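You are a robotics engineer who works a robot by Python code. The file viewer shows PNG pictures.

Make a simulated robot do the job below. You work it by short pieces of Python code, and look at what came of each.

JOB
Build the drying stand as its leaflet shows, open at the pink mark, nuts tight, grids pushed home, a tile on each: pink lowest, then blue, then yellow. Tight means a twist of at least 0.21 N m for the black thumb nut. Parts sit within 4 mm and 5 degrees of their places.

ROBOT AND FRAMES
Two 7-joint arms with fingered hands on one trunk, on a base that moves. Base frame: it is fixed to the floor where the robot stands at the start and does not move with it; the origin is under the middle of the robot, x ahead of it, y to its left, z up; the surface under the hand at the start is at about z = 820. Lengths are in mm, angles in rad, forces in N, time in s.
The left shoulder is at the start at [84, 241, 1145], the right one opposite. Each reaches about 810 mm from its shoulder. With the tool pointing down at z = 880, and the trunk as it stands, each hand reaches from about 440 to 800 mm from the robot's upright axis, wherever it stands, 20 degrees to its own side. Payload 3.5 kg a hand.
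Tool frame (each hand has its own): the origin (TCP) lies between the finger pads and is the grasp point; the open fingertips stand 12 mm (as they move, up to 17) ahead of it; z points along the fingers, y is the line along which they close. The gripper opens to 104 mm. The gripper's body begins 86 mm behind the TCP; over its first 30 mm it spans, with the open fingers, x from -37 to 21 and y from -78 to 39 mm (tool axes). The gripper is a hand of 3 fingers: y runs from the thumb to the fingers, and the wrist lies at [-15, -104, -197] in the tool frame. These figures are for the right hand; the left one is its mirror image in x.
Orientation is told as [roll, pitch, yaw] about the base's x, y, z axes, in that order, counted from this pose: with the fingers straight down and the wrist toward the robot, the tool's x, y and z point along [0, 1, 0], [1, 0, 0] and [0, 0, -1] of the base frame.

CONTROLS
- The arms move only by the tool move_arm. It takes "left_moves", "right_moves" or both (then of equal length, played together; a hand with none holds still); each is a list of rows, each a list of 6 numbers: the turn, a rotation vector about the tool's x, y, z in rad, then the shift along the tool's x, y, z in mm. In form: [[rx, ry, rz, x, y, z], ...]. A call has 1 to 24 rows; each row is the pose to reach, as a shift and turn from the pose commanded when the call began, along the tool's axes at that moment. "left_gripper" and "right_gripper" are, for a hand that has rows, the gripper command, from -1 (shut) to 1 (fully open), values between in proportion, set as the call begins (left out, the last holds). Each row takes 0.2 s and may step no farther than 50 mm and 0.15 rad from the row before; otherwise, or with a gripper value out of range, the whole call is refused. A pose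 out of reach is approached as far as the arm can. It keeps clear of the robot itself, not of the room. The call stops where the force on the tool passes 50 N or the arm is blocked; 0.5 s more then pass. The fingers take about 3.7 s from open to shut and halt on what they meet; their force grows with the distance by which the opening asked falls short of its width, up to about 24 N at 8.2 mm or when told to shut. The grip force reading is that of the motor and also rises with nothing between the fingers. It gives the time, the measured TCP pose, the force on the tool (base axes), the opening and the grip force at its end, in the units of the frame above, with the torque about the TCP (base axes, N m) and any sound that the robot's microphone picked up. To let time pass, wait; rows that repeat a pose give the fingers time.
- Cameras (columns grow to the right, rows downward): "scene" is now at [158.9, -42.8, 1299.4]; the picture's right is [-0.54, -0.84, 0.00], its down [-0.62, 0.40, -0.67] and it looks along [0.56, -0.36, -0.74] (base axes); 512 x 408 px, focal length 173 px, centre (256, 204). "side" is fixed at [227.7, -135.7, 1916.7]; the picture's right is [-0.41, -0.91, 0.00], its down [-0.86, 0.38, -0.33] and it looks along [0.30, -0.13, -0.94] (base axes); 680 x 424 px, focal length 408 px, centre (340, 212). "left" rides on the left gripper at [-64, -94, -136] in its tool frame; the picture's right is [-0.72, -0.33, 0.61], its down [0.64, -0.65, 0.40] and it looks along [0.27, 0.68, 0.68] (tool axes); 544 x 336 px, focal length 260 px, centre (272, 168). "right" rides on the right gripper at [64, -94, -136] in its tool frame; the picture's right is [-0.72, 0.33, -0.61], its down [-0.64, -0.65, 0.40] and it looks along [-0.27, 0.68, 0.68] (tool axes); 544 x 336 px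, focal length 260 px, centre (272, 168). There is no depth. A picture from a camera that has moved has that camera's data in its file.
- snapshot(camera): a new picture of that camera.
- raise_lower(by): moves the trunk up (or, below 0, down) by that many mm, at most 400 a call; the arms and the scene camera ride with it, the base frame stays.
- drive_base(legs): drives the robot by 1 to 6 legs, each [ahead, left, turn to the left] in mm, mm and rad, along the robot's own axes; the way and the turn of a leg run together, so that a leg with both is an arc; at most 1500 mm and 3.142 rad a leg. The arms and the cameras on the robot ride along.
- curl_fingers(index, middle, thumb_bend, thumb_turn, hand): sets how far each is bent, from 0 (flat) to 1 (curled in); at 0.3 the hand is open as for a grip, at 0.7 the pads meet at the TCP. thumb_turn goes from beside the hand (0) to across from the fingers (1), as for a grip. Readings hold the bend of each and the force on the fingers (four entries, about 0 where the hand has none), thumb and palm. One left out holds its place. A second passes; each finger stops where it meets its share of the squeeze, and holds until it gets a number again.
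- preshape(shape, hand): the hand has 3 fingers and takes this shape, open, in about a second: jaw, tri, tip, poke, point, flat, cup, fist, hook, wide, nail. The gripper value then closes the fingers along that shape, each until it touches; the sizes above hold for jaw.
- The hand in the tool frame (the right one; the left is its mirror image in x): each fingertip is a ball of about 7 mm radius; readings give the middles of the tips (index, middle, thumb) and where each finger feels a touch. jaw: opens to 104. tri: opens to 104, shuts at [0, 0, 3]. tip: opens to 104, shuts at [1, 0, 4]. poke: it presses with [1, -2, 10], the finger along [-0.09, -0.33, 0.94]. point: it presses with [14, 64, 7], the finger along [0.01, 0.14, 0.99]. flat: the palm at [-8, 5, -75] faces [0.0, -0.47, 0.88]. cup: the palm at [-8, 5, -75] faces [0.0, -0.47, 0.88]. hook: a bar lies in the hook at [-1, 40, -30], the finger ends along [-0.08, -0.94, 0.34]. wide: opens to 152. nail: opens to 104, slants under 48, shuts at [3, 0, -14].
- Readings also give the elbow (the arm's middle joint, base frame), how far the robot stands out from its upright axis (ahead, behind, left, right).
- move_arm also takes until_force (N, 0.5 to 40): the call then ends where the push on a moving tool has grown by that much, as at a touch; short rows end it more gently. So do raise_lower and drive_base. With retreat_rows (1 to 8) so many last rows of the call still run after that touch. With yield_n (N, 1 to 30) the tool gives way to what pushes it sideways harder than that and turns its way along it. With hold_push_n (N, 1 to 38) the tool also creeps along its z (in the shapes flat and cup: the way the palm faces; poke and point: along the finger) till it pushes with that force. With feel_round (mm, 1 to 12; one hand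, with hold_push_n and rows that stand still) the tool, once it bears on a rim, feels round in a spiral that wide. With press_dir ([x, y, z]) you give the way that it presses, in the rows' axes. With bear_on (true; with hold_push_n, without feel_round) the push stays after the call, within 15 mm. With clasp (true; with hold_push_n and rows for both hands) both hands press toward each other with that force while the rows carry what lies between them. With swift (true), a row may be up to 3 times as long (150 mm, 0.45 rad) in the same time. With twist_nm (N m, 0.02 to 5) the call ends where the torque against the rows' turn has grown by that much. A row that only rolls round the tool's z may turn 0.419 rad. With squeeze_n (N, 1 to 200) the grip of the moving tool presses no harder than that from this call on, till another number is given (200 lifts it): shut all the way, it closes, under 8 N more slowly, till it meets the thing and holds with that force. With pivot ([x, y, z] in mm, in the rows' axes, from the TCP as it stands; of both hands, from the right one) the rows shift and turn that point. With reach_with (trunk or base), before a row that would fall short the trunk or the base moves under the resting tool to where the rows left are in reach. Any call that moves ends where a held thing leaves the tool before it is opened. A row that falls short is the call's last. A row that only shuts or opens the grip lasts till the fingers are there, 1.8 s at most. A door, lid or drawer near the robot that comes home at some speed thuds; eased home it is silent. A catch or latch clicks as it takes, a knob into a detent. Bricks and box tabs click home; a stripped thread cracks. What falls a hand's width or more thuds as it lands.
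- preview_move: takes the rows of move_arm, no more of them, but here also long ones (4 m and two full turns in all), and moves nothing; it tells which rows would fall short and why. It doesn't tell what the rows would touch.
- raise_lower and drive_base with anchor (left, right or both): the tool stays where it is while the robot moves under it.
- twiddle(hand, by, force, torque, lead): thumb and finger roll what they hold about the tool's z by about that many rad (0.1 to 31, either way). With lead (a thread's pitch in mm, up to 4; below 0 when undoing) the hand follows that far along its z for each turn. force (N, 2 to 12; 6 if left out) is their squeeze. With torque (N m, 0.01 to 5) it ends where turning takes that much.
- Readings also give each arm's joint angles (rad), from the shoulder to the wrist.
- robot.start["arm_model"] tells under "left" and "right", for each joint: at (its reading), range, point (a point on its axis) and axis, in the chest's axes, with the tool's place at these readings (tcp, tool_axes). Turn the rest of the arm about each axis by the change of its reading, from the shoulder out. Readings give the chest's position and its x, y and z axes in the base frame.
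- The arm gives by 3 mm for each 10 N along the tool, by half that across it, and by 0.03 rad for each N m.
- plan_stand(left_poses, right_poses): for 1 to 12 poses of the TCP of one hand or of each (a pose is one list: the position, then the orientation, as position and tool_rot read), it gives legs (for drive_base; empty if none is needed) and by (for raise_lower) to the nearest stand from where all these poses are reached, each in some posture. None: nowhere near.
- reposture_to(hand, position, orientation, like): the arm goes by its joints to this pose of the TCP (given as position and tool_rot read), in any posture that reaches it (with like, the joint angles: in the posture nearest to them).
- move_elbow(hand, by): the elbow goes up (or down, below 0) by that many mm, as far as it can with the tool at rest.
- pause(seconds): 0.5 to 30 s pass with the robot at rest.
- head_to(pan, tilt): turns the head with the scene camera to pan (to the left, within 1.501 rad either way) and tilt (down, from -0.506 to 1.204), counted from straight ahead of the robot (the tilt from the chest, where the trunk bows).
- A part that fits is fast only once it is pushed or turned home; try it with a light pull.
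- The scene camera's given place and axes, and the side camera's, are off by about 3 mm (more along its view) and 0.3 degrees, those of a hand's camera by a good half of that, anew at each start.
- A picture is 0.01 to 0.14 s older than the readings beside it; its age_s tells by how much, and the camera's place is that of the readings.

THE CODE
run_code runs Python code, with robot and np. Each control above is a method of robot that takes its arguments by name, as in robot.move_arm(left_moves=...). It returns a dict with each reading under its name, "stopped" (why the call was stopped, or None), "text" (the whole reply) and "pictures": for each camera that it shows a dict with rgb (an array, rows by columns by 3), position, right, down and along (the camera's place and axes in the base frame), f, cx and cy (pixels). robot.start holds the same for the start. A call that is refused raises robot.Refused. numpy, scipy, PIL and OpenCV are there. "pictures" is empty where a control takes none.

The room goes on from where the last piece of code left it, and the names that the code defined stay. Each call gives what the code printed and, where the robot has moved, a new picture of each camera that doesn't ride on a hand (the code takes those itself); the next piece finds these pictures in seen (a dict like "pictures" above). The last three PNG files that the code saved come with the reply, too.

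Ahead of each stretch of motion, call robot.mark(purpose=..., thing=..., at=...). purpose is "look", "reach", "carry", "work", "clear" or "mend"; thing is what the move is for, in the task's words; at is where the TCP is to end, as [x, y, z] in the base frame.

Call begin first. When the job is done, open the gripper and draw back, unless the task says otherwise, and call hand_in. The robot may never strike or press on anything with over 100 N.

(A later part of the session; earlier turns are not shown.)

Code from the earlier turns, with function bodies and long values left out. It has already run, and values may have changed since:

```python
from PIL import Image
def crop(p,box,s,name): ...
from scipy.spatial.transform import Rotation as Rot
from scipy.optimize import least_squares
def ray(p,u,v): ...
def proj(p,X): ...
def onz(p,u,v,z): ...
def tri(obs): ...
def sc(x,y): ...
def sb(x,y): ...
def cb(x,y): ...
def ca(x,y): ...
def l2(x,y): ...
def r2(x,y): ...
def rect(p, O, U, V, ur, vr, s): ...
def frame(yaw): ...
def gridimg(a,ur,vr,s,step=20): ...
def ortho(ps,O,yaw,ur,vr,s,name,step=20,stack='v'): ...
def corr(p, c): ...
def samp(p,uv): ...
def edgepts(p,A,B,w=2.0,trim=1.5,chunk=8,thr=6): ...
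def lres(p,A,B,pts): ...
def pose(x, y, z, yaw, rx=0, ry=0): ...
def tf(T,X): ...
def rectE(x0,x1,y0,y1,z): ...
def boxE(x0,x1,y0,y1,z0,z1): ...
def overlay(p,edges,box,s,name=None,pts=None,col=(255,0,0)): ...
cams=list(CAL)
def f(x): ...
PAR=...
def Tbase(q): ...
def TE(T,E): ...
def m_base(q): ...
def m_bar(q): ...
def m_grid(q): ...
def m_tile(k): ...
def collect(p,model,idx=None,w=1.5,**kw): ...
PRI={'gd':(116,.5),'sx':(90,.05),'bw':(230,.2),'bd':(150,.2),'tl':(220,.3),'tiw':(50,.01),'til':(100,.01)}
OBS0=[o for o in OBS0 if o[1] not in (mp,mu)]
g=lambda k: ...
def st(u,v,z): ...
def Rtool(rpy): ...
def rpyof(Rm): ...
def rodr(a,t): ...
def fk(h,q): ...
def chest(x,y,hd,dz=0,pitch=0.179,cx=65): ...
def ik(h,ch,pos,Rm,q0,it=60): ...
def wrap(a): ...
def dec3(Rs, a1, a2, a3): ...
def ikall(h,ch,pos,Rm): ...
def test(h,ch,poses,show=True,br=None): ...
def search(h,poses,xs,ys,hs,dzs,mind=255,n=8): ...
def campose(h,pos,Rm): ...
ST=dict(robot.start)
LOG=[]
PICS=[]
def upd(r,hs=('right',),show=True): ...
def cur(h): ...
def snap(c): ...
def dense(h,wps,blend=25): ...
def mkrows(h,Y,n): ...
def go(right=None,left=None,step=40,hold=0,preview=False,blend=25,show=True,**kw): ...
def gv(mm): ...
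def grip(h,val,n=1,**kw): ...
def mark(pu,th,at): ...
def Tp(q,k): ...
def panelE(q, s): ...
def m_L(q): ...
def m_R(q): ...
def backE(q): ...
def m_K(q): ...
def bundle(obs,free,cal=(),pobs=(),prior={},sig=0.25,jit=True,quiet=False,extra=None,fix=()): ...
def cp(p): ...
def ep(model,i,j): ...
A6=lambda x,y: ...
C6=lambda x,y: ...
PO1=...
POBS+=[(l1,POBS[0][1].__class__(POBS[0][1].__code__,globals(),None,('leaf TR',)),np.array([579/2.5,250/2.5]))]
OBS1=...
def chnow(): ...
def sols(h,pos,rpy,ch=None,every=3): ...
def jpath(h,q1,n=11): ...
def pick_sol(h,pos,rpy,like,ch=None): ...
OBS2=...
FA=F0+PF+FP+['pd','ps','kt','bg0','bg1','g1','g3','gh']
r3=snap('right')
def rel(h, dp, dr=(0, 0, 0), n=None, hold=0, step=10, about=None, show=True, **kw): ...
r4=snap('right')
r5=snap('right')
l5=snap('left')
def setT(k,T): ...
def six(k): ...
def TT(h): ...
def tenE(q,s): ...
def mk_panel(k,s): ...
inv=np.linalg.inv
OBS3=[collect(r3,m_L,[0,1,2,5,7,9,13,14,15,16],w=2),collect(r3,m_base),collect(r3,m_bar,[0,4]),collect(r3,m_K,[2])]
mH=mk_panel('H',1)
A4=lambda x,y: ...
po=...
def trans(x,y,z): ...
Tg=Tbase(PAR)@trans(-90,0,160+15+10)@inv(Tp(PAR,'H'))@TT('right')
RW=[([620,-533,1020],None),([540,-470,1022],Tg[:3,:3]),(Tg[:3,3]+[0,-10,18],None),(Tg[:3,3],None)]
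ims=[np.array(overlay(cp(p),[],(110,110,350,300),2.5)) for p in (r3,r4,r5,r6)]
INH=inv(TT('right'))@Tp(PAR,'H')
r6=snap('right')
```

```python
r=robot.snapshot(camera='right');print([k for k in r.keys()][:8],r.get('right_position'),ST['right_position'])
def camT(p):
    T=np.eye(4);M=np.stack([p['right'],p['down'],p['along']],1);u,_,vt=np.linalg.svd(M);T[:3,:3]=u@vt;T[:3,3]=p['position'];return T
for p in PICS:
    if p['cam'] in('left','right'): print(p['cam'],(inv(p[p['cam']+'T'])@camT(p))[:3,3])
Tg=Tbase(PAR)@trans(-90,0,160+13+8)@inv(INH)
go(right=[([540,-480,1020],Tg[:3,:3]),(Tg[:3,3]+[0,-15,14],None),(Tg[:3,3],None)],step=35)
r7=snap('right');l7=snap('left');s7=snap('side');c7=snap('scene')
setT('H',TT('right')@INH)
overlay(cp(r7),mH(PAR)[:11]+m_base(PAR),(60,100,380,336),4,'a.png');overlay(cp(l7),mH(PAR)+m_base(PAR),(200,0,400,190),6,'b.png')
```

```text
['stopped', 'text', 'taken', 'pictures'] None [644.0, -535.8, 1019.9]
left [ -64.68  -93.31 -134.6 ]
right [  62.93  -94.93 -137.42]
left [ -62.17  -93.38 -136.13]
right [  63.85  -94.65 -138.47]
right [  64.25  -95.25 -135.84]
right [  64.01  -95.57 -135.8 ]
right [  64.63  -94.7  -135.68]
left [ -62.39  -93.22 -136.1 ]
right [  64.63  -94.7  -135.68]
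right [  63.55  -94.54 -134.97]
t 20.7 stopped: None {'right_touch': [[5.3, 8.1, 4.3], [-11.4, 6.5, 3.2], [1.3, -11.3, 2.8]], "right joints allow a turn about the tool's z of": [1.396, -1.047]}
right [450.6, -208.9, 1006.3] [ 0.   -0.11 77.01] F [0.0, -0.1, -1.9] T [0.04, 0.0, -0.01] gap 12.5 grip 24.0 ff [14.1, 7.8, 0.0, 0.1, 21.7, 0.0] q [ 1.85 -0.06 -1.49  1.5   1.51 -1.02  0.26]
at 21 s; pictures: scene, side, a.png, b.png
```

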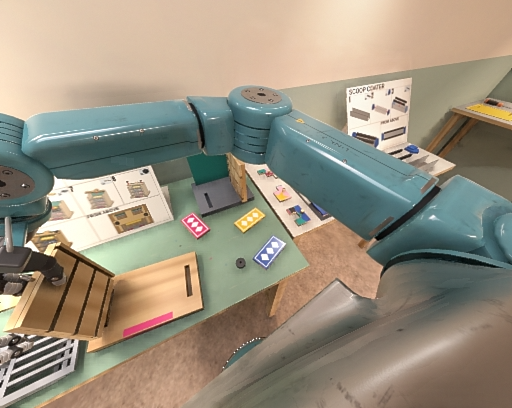

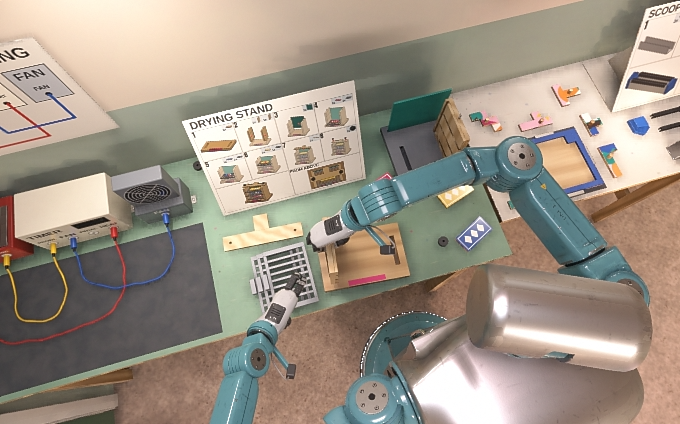

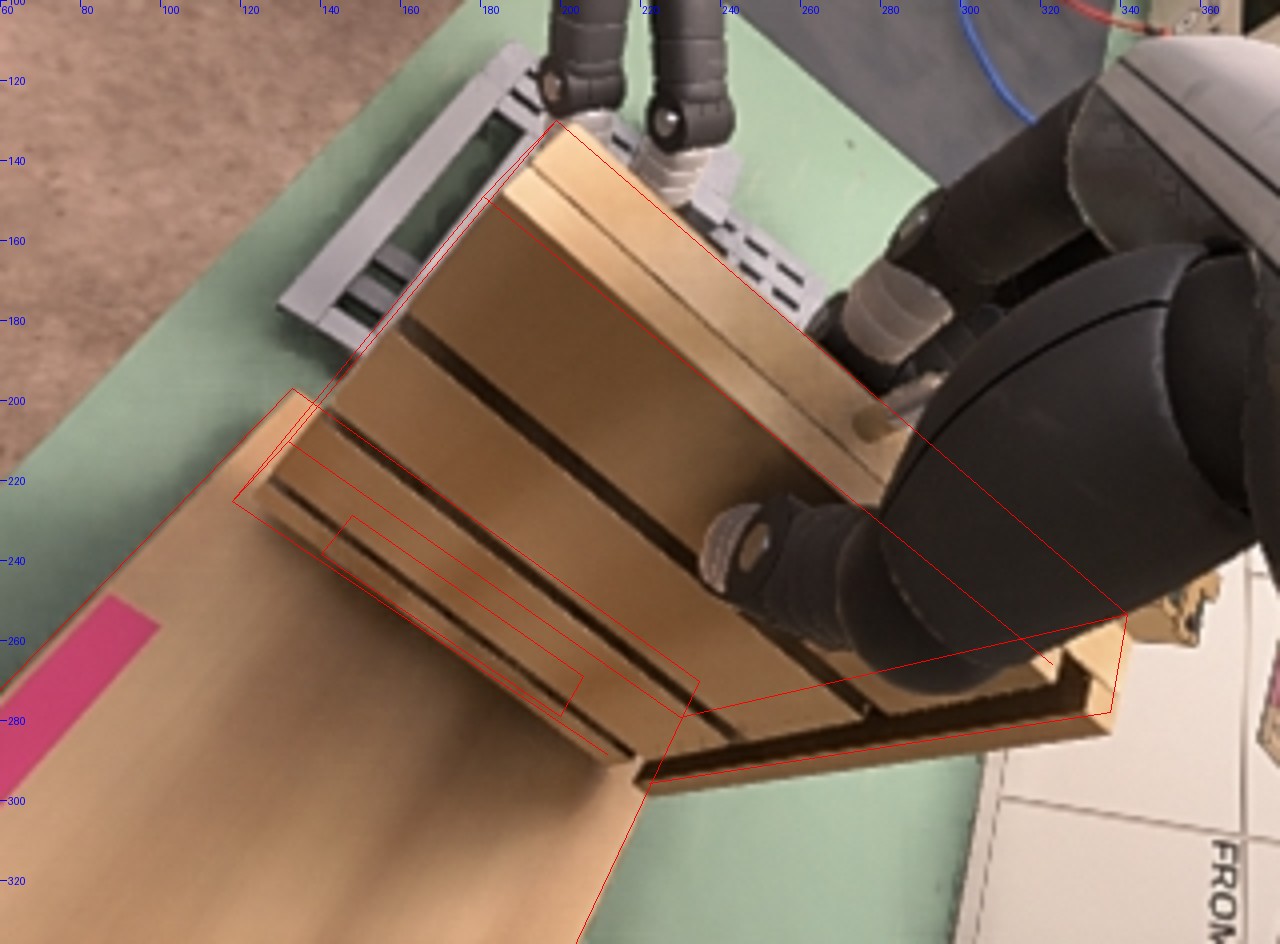

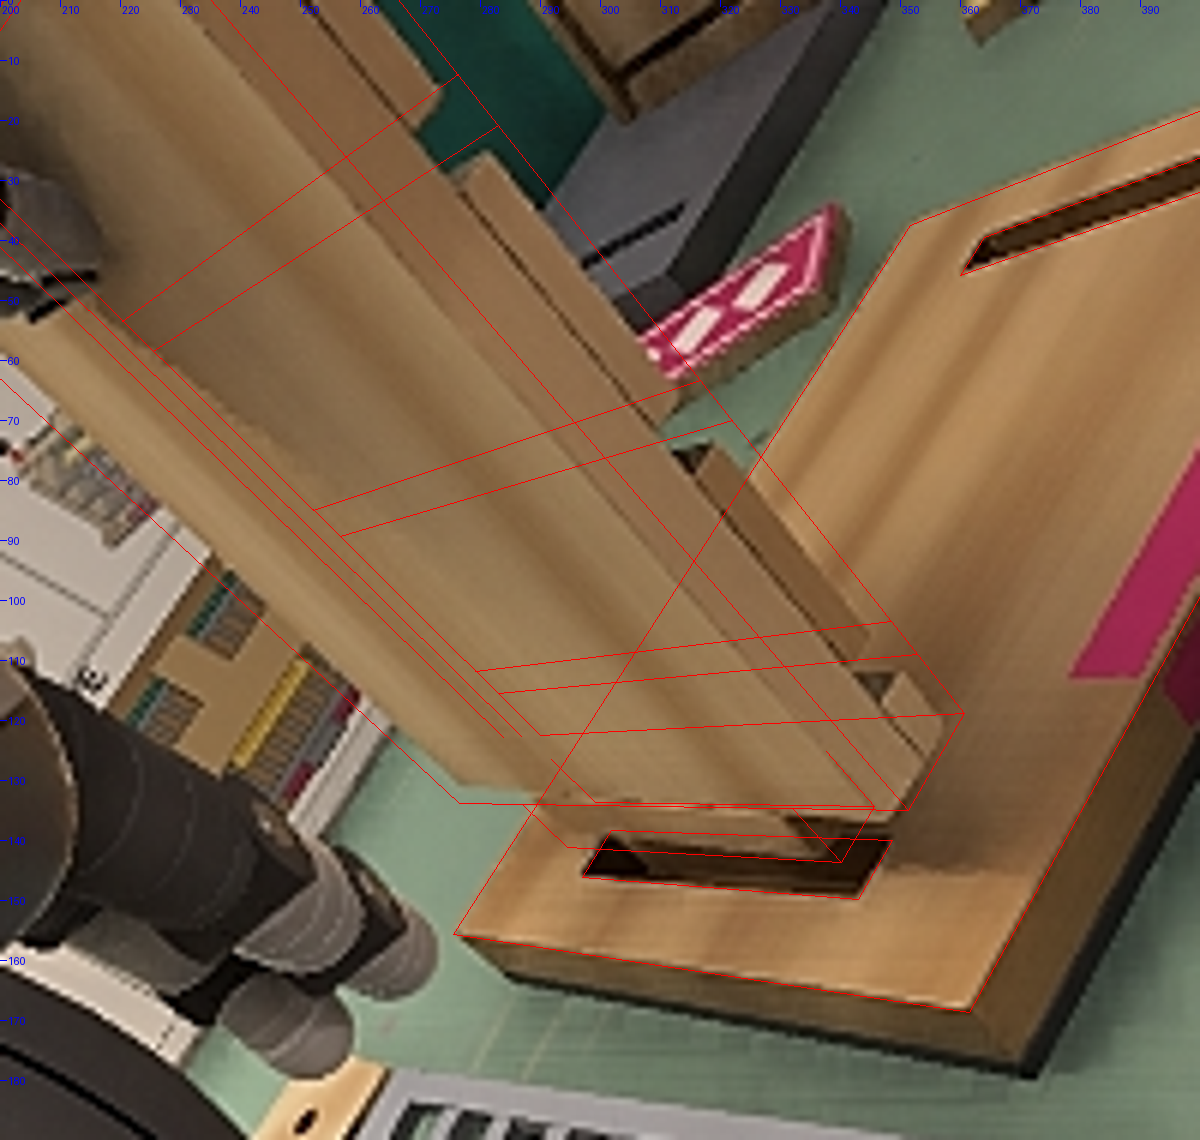

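```python
def UV(box,s): return lambda x,y: np.array([box[0]+x/s,box[1]+y/s])
a=UV((60,100),4);b=UV((200,0),6)
po=[(r7,ep(mH,0,0),a(571,122)),(r7,ep(mH,1,0),a(501,191)),(r7,ep(mH,5,1),a(247,492)),(r7,ep(mH,7,1),a(650,798)),(r7,ep(mH,3,1),a(1112,735)),(l7,ep(mH,4,1),b(897,815)),(l7,ep(mH,6,1),b(462,785)),(l7,ep(mH,5,1),b(945,725))]
bundle([],six('H'),pobs=po,jit=False)
for it in range(2):
    ob=[collect(r7,mH,[0,1,2,3,5,7,11,12,13,14,15,16,17,18]),collect(l7,mH,[4,5,6,8,10]),collect(c7,mH,[1,7,5]),collect(l7,m_base,[0,3,4,7,8,9,10,11]),collect(r7,m_base,[0,2]),collect(r7,m_grid,[1,2]),collect(c7,m_base,[0,1,8,9,10,11])]
    OBS7=ob
    bundle(ob,six('H')+['ph'],pobs=po)
s=bundle(OBS0+OBS1+OBS2+OBS3+OBS7,FA+six('H')+['g2'],cal=cams,pobs=POBS+PO1+po,prior=PRI)
def relpose(T,ref):
    M=inv(ref)@T;return M[:3,3],np.degrees(Rot.from_matrix(M[:3,:3]).as_rotvec())
print(relpose(Tp(PAR,'H')@trans(0,0,-PAR['ph']-13),Tbase(PAR)))
PAR['tn']=13
overlay(cp(l7),mH(PAR)[:11]+mH(PAR)[19:]+m_base(PAR),(265,100,375,175),12,'b.png')
```

```text
Hx=450.58±0.22  Hy=-207.00±0.24  Hz=1023.97±0.29  Hyaw=-16.08±0.14  Hrx=0.23±0.12  Hry=0.01±0.14 | med 1.03 max 2.3
Hx=450.22±0.19  Hy=-206.95±0.22  Hz=1023.40±0.29  Hyaw=-16.46±0.07  Hrx=0.32±0.08  Hry=0.11±0.07  ph=159.29±0.37 | med 0.3 max 2.7
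Hx=450.22±0.19  Hy=-206.95±0.22  Hz=1023.42±0.29  Hyaw=-16.46±0.07  Hrx=0.32±0.08  Hry=0.12±0.07  ph=159.32±0.38 | med 0.3 max 2.7
bx=429.37±0.53  by=-291.70±0.50  bz=841.28±1.22  byaw=-13.61±0.07  bw=230.14±0.14  bd=149.85±0.13  sw=12.65±0.10  sl=80.84±0.20  sx=90.00±0.04  tx=594.06±0.60  ty=-66.46±0.58  tz=828.18±1.26  tyaw=-12.33±0.11  tl=220.04±0.24  tw=40.21±0.20  gx=458.60±0.57  gy=-93.48±0.58  gz=837.07±1.24  gyaw=-98.31±0.12  gw=165.95±0.25  gd=116.00±0.50  yx=491.60±0.98  yy=-617.77±0.94  yyaw=10.25±0.67  tiz=829.02±1.78  til=100.00±0.01  tiw=50.00±0.01  nut R0=376.83±1.20  nut R1=-513.72±1.31  nut R2=834.17±3.18  nut L0=876.32±3.11  nut L1=32.65±1.36  nut L2=831.51±3.88  leaf TR0=786.16±1.29  leaf TR1=-424.14±0.79  leaf TR2=1084.68±1.40  leaf TL0=847.71±2.02  leaf TL1=-8.08±1.01  leaf TL2=1085.54±1.83  Lx=642.53±0.59  Ly=-533.53±0.58  Lz=999.31±1.24  Lyaw=-8.20±0.09  Rx=625.44±0.70  Ry=-652.20±0.59  Rz=999.07±1.27  Ryaw=-8.30±0.10  ph=159.82±0.31  Kx=733.11±0.92  Ky=-606.95±0.67  Kz=982.62±1.35  Kyaw=-8.40±0.21  kw=165.69±0.40  pd=129.54±0.16  ps=6.70±0.07  kt=5.24±0.35  bg0=50.41±0.18  bg1=57.86±0.20  g1=45.69±0.14  g3=142.03±0.38  gh=7.20±0.15  Hx=450.00±0.56  Hy=-206.85±0.55  Hz=1024.13±1.24  Hyaw=-16.43±0.09  Hrx=0.35±0.09  Hry=0.12±0.08  g2=93.77±0.24 | med 0.2 max 2.7
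scene [ 0.77  2.38  0.76 -0.07  0.37  0.36]
side [0.41 1.29 0.19 0.   0.03 0.09]
left [-0.34  1.06  0.78  0.03 -0.01  0.06]
right [ 1.89 -0.3  -2.72  0.02 -0.15  0.  ]
(array([-87.64,   1.16,  10.03]), array([ 0.35,  0.11, -2.82]))
at 21 s; pictures: b.png
```

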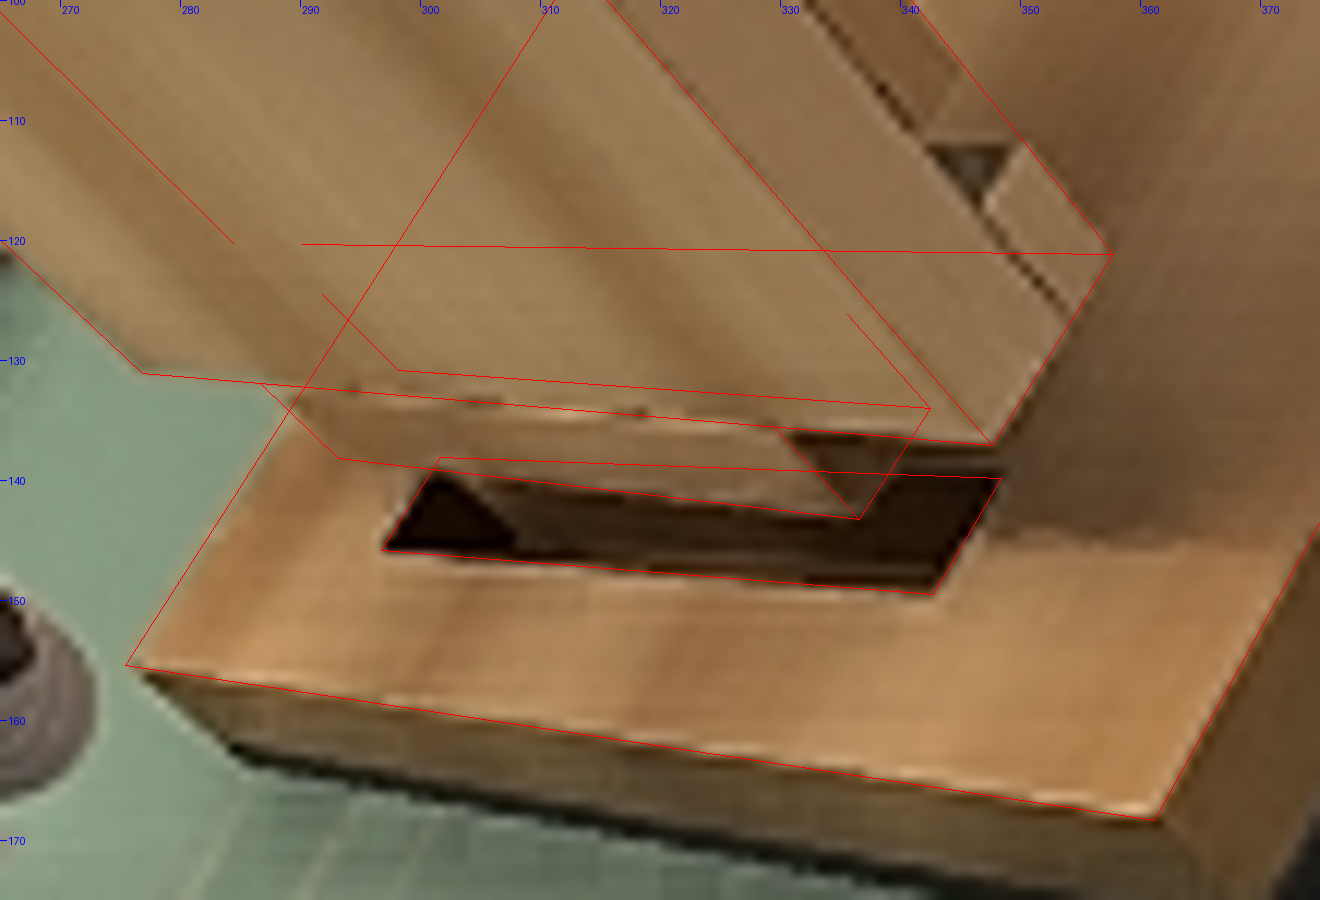

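```python
def servo(h,Tnow,Tgoal,**kw):
    # move so that the held frame Tnow goes to Tgoal
    D=Tgoal@inv(Tnow);dr=np.degrees(Rot.from_matrix(D[:3,:3]).as_rotvec())
    return rel(h,Tgoal[:3,3]-Tnow[:3,3],dr,about=Tnow[:3,3],**kw)
def Tten(): return Tp(PAR,'H')@trans(0,0,-PAR['ph']-13)
def measL(draw=True):
    global r7,l7,c7
    r7=snap('right');l7=snap('left');c7=snap('scene')
    for w in(3,2,1.5):
        ob=[collect(r7,mH,[0,1,2,3,5,7,13,14,15,16],w=w),collect(l7,mH,[4,5,6,8,10],w=w),collect(c7,mH,[1,7,5],w=min(w,2)),collect(l7,m_base,[0,3,8,9,10,11],w=w),collect(r7,m_base,[0,2],w=w),collect(r7,m_grid,[1,2],w=w),collect(c7,m_base,[0,1,8,9,10,11],w=min(w,2))]
        bundle(ob,six('H'),quiet=w>1.5)
    print('tenon in base',relpose(Tten(),Tbase(PAR)))
    if draw: overlay(cp(l7),mH(PAR)[:11]+mH(PAR)[19:23]+m_base(PAR),(265,100,375,175),10,'b.png')
goal=Tbase(PAR)@trans(-90,0,2)
servo('right',Tten(),goal,n=3);setT('H',goal@trans(0,0,PAR['ph']+13))
measL()
```

```text
t 21.9 stopped: None {'right_touch': [[5.0, 7.6, 4.0], [-11.3, 6.4, 4.3], [1.1, -11.1, 2.8]], "right joints allow a turn about the tool's z of": [1.396, -1.047]}
right [450.4, -206.9, 997.3] [ 0.46 -0.23 80.21] F [0.3, -0.2, -3.3] T [0.0, 0.02, -0.03] gap 12.1 grip 24.0 ff [13.9, 7.9, 0.0, 0.0, 21.8, 0.0] q [ 1.82 -0.07 -1.49  1.47  1.54 -1.01  0.17]
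Hx=450.40±0.20  Hy=-204.73±0.21  Hz=1016.33±0.21  Hyaw=-14.52±0.07  Hrx=-0.16±0.10  Hry=0.05±0.08 | med 0.22 max 1.7
tenon in base (array([-89.64,  -0.49,   2.23]), array([-0.16,  0.05, -0.92]))
at 22 s; pictures: scene, side, b.png
```

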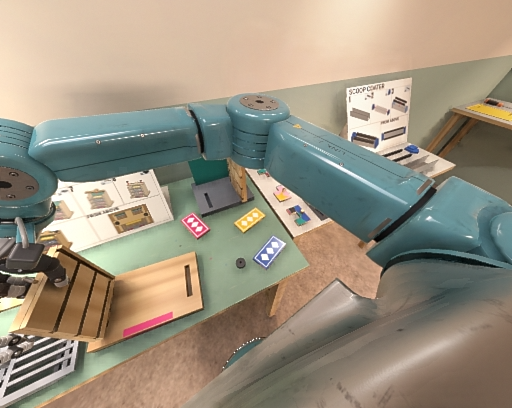

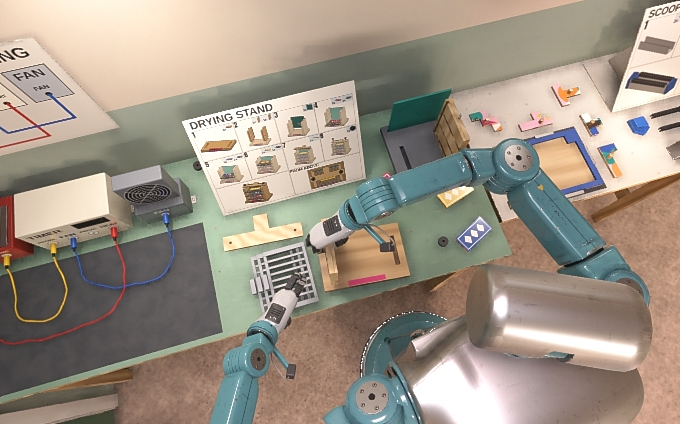

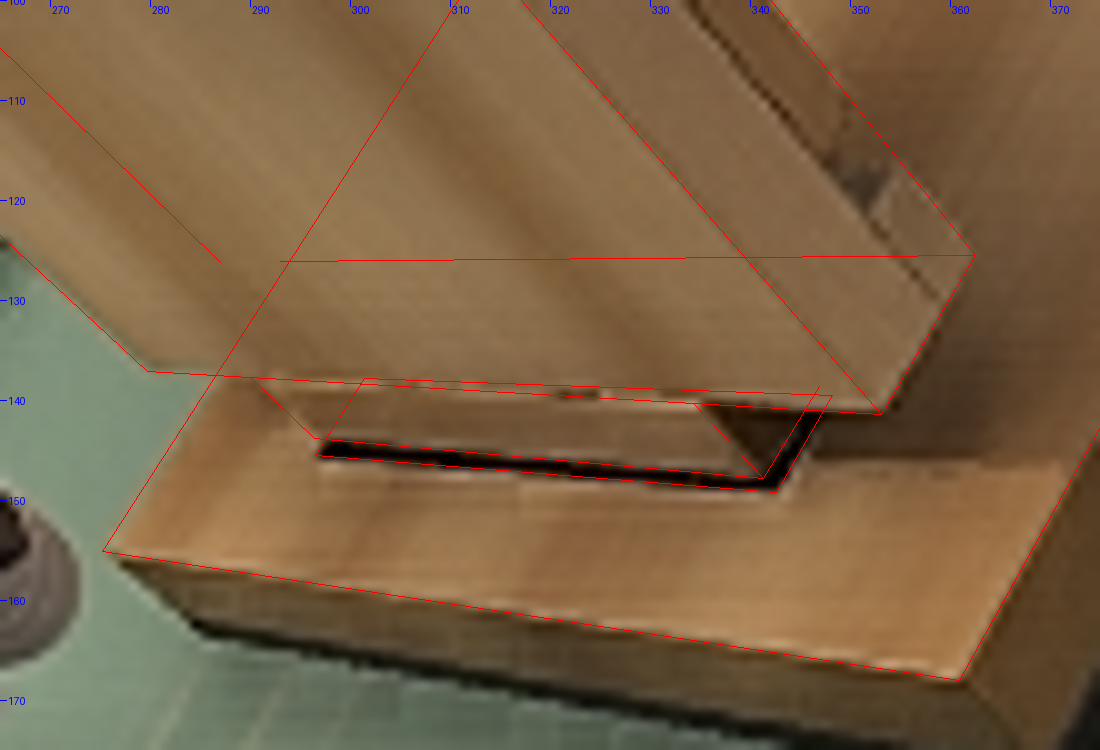

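```python
def servo_path(h,Tnow,goals,show=True,**kw):
    T0=TT(h);rows=[]
    for Tg in goals:
        M=inv(T0)@Tg@inv(Tnow)@T0;rows.append([float(x) for x in np.r_[Rot.from_matrix(M[:3,:3]).as_rotvec(),M[:3,3]]])
    return upd(robot.move_arm(**{h+'_moves':rows},**kw),(h,),show)
def rot4(rx=0,ry=0,rz=0): T=np.eye(4);T[:3,:3]=Rot.from_rotvec(np.radians([rx,ry,rz])).as_matrix();return T
mark('work','left side panel',np.array(ST['right_position'])-[0,0,15])
servo_path('right',Tten(),[Tbase(PAR)@trans(-90,0,z)@rot4(rz=0.4) for z in(1.5,0.5,-1.5,-4,-7,-10,-12,-14,-16)],until_force=5)
z=ST['right_position'][2]-997.3+2.2;setT('H',Tbase(PAR)@trans(-90,0,z+PAR['ph']+13));measL()
```

```text
t 24.4 stopped: stopped in row 9 (right hand): the force on the tool changed by as much as was asked; the commanded pose now lies on the row's line, as far along as the tool got {'right_touch': [[5.5, 8.0, 4.3], [-11.6, 7.3, 4.3], [0.0, -10.6, 2.9]], "right joints allow a turn about the tool's z of": [1.396, -0.873], 'stopped in row 9 (right hand)': "the force on the tool changed by as much as was asked; the commanded pose now lies on the row's line, as far along as the tool got"}
right [451.0, -204.4, 982.4] [ 0.46 -0.17 81.13] F [-1.1, -0.5, -0.5] T [0.0, -0.02, -0.05] gap 12.1 grip 23.7 ff [14.1, 8.5, 0.0, 0.0, 22.8, 0.1] q [ 1.79 -0.07 -1.5   1.47  1.52 -1.    0.15]
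Hx=450.40±0.19  Hy=-203.45±0.21  Hz=1001.73±0.22  Hyaw=-13.09±0.08  Hrx=-0.02±0.10  Hry=-0.17±0.08 | med 0.21 max 1.8
tenon in base (array([-90.2 ,  -0.38, -12.37]), array([-0.02, -0.17,  0.52]))
at 24 s; pictures: scene, side, b.png
```

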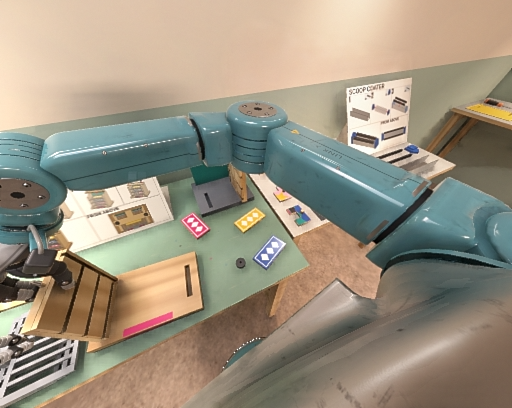

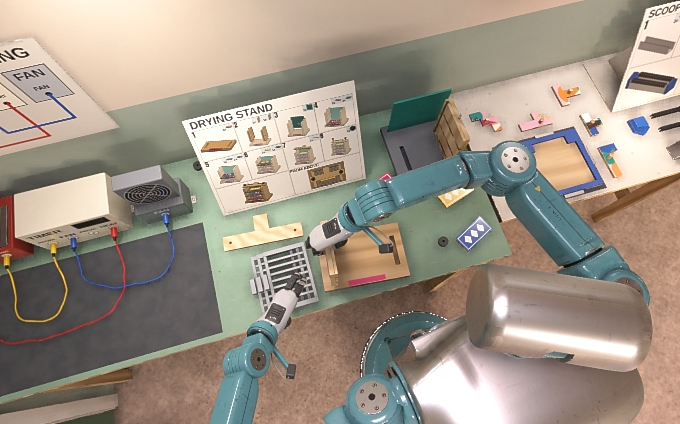

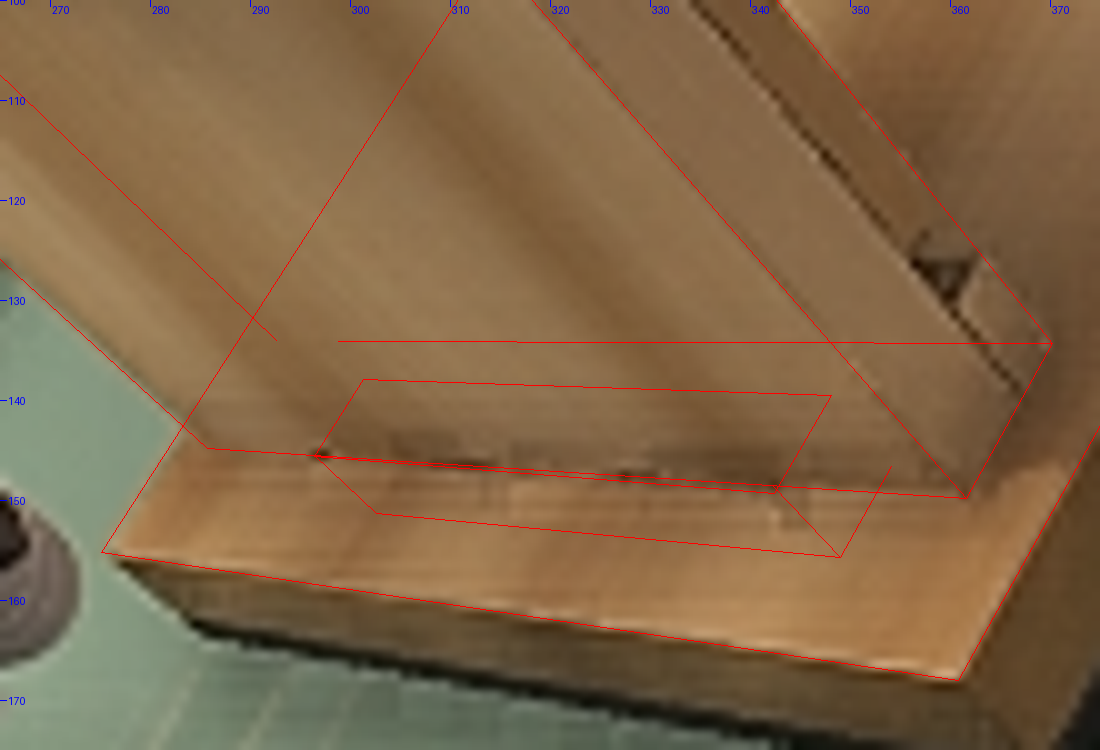

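```python
def upd(r,hs=('right',),show=True):
    ST.update({k:v for k,v in r.items() if k!='pictures'});LOG.append({k:v for k,v in r.items() if k!='pictures'})
    if show:
        known=set(robot.start.keys())
        print('t',r.get('time'),'stopped:',r['stopped'],{k:v for k,v in r.items() if k not in known and 'allow a turn' not in k and not k.startswith('stopped')})
        ex=[l for l in r['text'].split('\n') if l.split(':')[0] not in r]
        if ex: print(ex)
        for h in hs: print(h,r[h+'_position'],np.degrees(r[h+'_tool_rot']),'F',r[h+'_contact_force'],'T',r[h+'_torque'],'gap',r[h+'_finger_gap'],'grip',r[h+'_grasp_force'],'ff',r[h+'_finger forces'],'q',np.round(r[h+'_joint angles'],2))
    return r
rel('right',[0,0,-8],n=6,until_force=16)
measL(False)
```

```text
t 25.9 stopped: None {'right_touch': [[5.2, 8.2, 2.4], [-11.4, 7.5, 2.6], [-0.2, -11.2, 2.8]]}
right [450.0, -205.0, 981.8] [ 0.34 -0.57 81.02] F [-0.7, -1.0, 13.2] T [-0.09, 0.01, -0.06] gap 12.0 grip 24.3 ff [14.7, 9.2, 0.0, 0.0, 25.6, 0.0] q [ 1.78 -0.07 -1.5   1.47  1.51 -0.99  0.15]
Hx=450.34±0.19  Hy=-202.67±0.21  Hz=1001.75±0.22  Hyaw=-13.07±0.08  Hrx=0.06±0.10  Hry=-0.47±0.08 | med 0.2 max 2.0
tenon in base (array([-90.05,  -0.38, -12.35]), array([ 0.06, -0.47,  0.54]))
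at 26 s; pictures: scene, side
```

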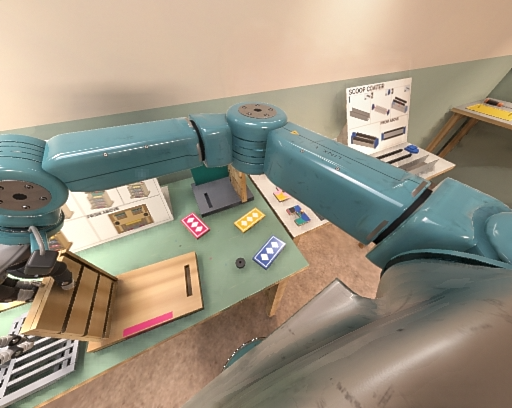

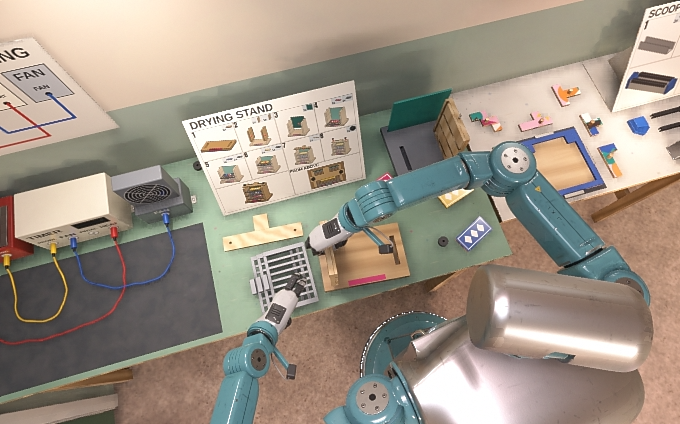

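```python
rel('right',[0,0,11],n=4,hold=2)
measL()
```

```text
t 27.2 stopped: None {'left_mean force': [-0.25, 0.03, -0.16], 'right_mean force': [-0.43, -0.08, -3.4], 'right_touch': [[5.0, 7.6, 4.1], [-10.8, 7.5, 2.9], [0.2, -10.9, 3.2]]}
right [451.2, -206.2, 986.1] [ 0.4  -0.23 81.42] F [-0.7, -0.5, -1.9] T [0.01, -0.02, -0.1] gap 12.0 grip 23.7 ff [14.4, 8.2, 0.0, 0.0, 22.6, 0.0] q [ 1.79 -0.07 -1.49  1.47  1.52 -1.01  0.14]
Hx=450.50±0.19  Hy=-203.90±0.21  Hz=1004.57±0.21  Hyaw=-13.03±0.07  Hrx=-0.07±0.09  Hry=-0.04±0.08 | med 0.2 max 1.8
tenon in base (array([-90.17,  -0.31,  -9.53]), array([-0.06, -0.04,  0.58]))
at 27 s; pictures: scene, side, b.png
```

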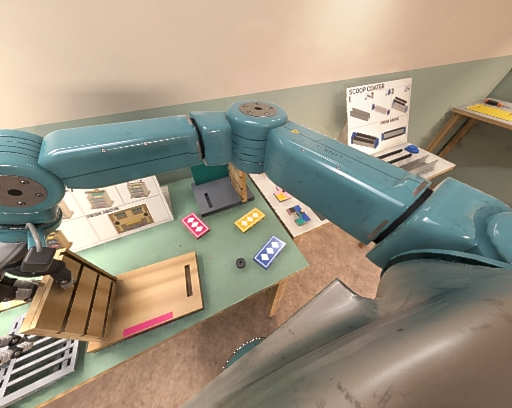

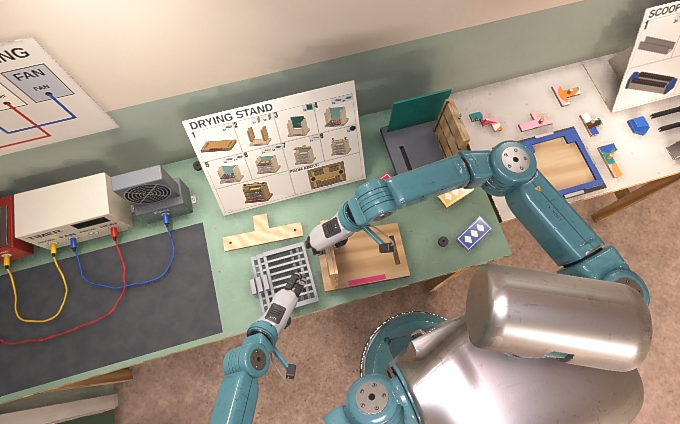

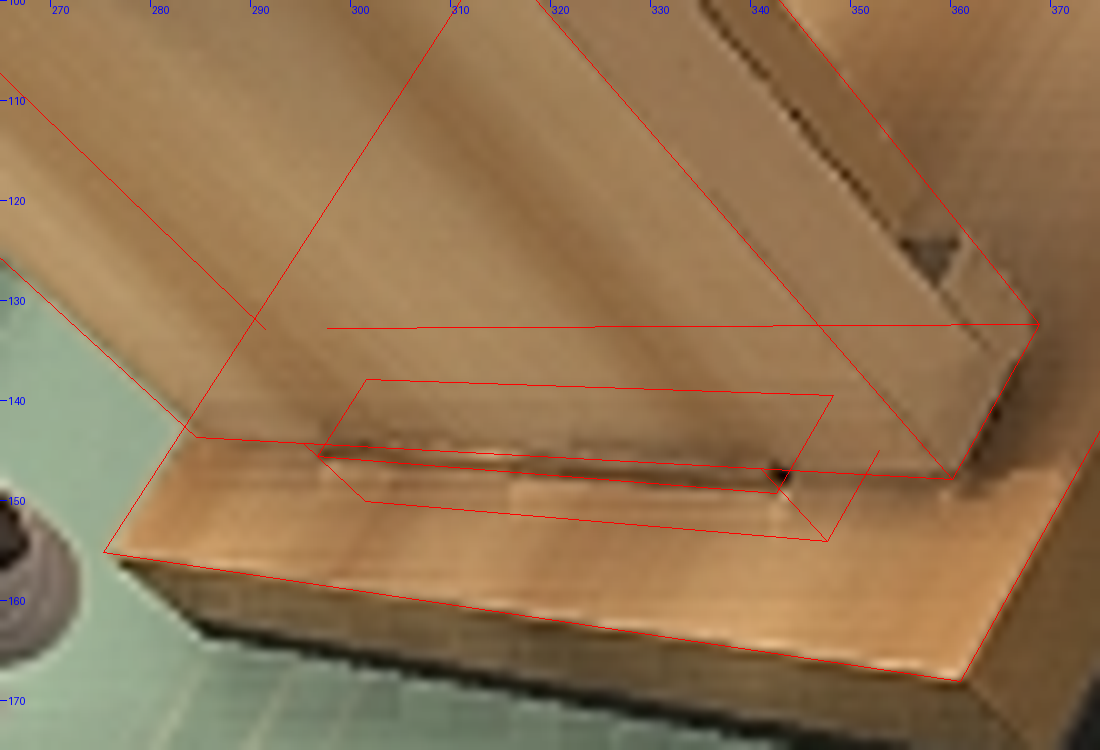

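```python
T0_=Tten()
servo_path('right',T0_,[Tbase(PAR)@trans(-90,0,z)@rot4(rz=-0.3) for z in(-6,-2,2)])
setT('H',Tbase(PAR)@trans(-90,0,2+PAR['ph']+13));measL(False)
```

```text
t 28.3 stopped: None {'right_touch': [[3.8, 7.7, 2.3], [-11.9, 9.5, 4.6], [-2.5, -11.0, 2.1]]}
right [451.9, -205.7, 997.4] [ 0.46 -0.17 80.62] F [0.7, 0.2, -2.1] T [0.02, 0.01, 0.01] gap 12.1 grip 23.7 ff [11.7, 10.8, 0.0, 0.1, 22.4, 0.0] q [ 1.84 -0.07 -1.51  1.46  1.56 -0.99  0.15]
Hx=450.79±0.23  Hy=-205.64±0.25  Hz=1017.12±0.24  Hyaw=-14.30±0.11  Hrx=0.27±0.12  Hry=0.63±0.12 | med 0.38 max 2.8
tenon in base (array([-90.57,   1.4 ,   3.02]), array([ 0.27,  0.63, -0.69]))
at 28 s; pictures: scene, side
```

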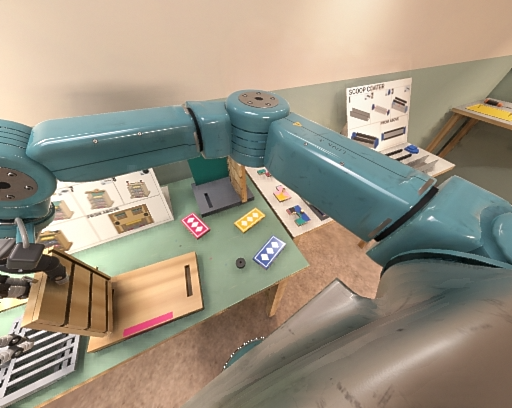

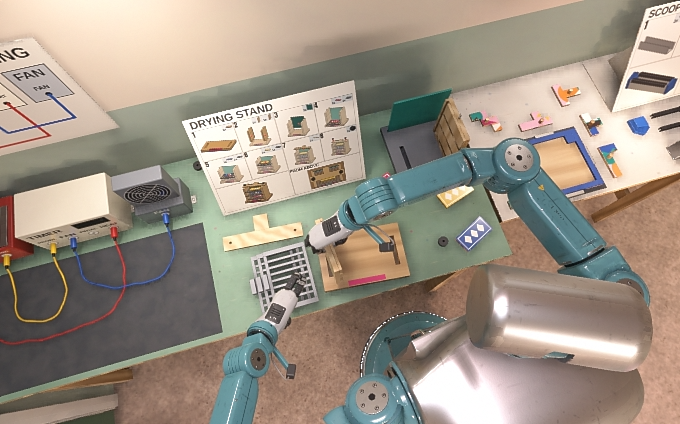

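```python
overlay(cp(r7),mH(PAR)[:11]+m_base(PAR),(60,100,380,336),4,'a.png');overlay(cp(l7),mH(PAR)[:11]+m_base(PAR),(200,0,400,190),6,'b.png')
```

```text
at 28 s; pictures: a.png, b.png
```

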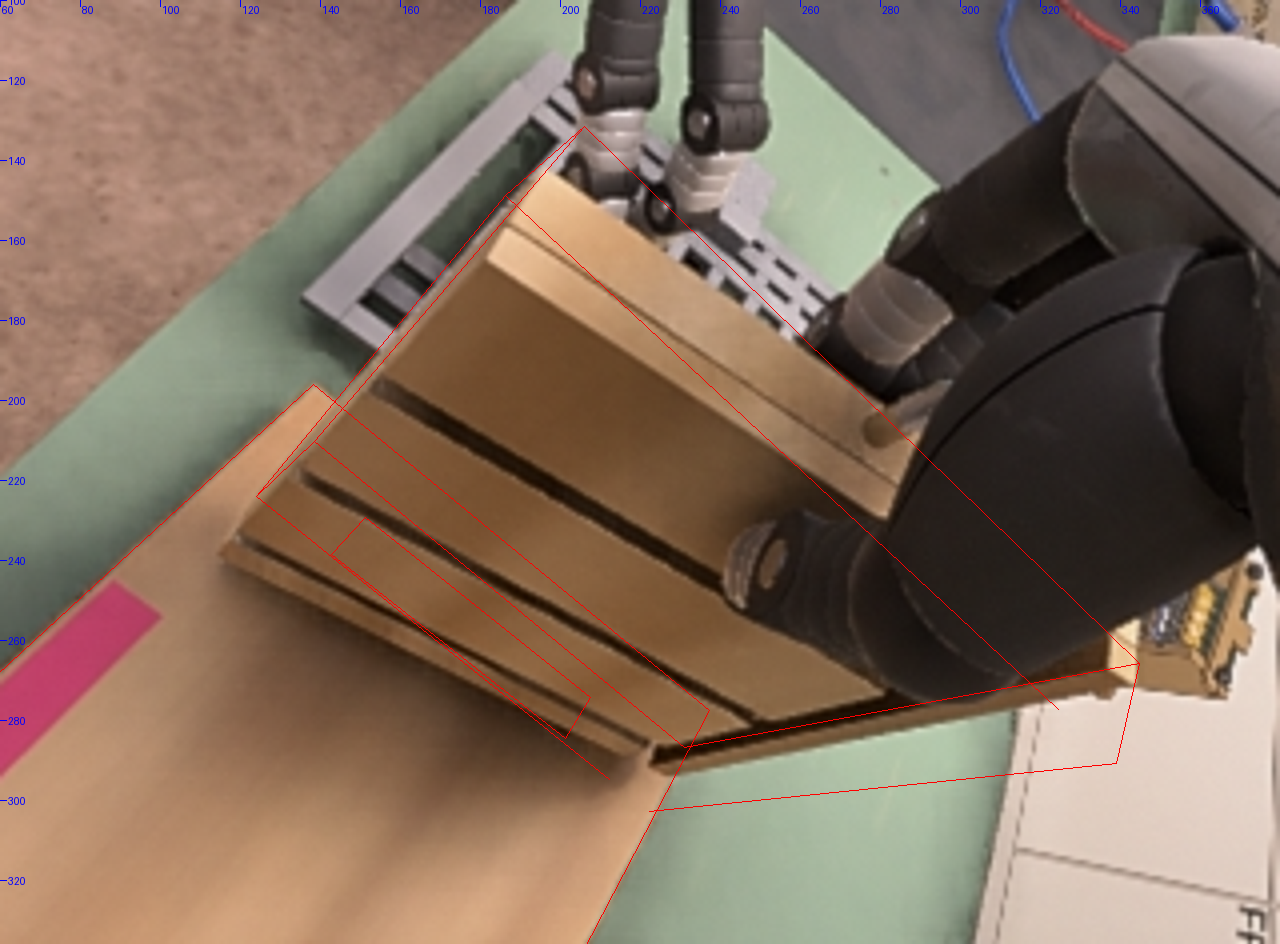

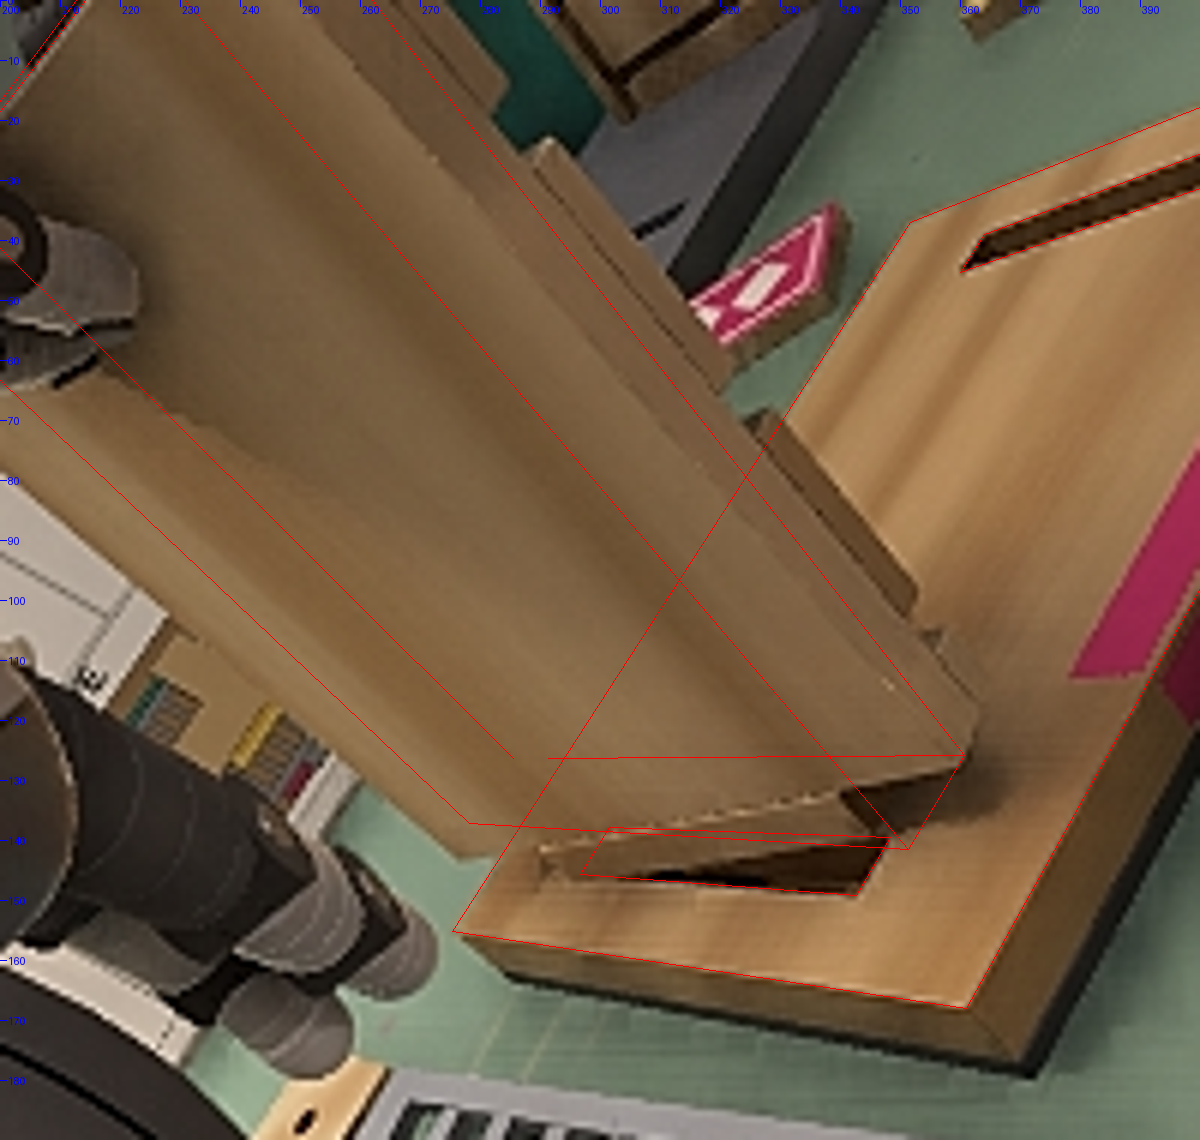

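```python
po=[(r7,ep(mH,0,0),a(553,172)),(r7,ep(mH,1,0),a(484,258)),(r7,ep(mH,5,1),a(217,552)),(r7,ep(mH,7,1),a(668,775)),(r7,ep(mH,3,1),a(1133,685)),(l7,ep(mH,4,1),b(966,765)),(l7,ep(mH,6,1),b(462,860))]
bundle([],six('H'),pobs=po,jit=False);measL()
overlay(cp(r7),mH(PAR)[:11]+m_base(PAR),(60,100,380,336),3,'a.png');print(ST['right_fingertips'],ST['right_bend'])
```

```text
Hx=451.87±0.20  Hy=-203.25±0.24  Hz=1016.36±0.34  Hyaw=-2.77±0.14  Hrx=-0.71±0.12  Hry=-1.23±0.12 | med 1.1 max 2.7
Hx=452.21±0.20  Hy=-203.70±0.21  Hz=1016.08±0.22  Hyaw=-2.91±0.08  Hrx=-0.55±0.09  Hry=-1.21±0.08 | med 0.19 max 2.1
tenon in base (array([-87.  ,   0.53,   2.02]), array([-0.44, -1.26, 10.69]))
[[5.7, 11.4, 3.4], [-11.9, 13.1, 4.1], [-4.4, -16.0, 2.2]] [0.68, 0.65, 0.63, 1.0]
at 28 s; pictures: b.png, a.png
```

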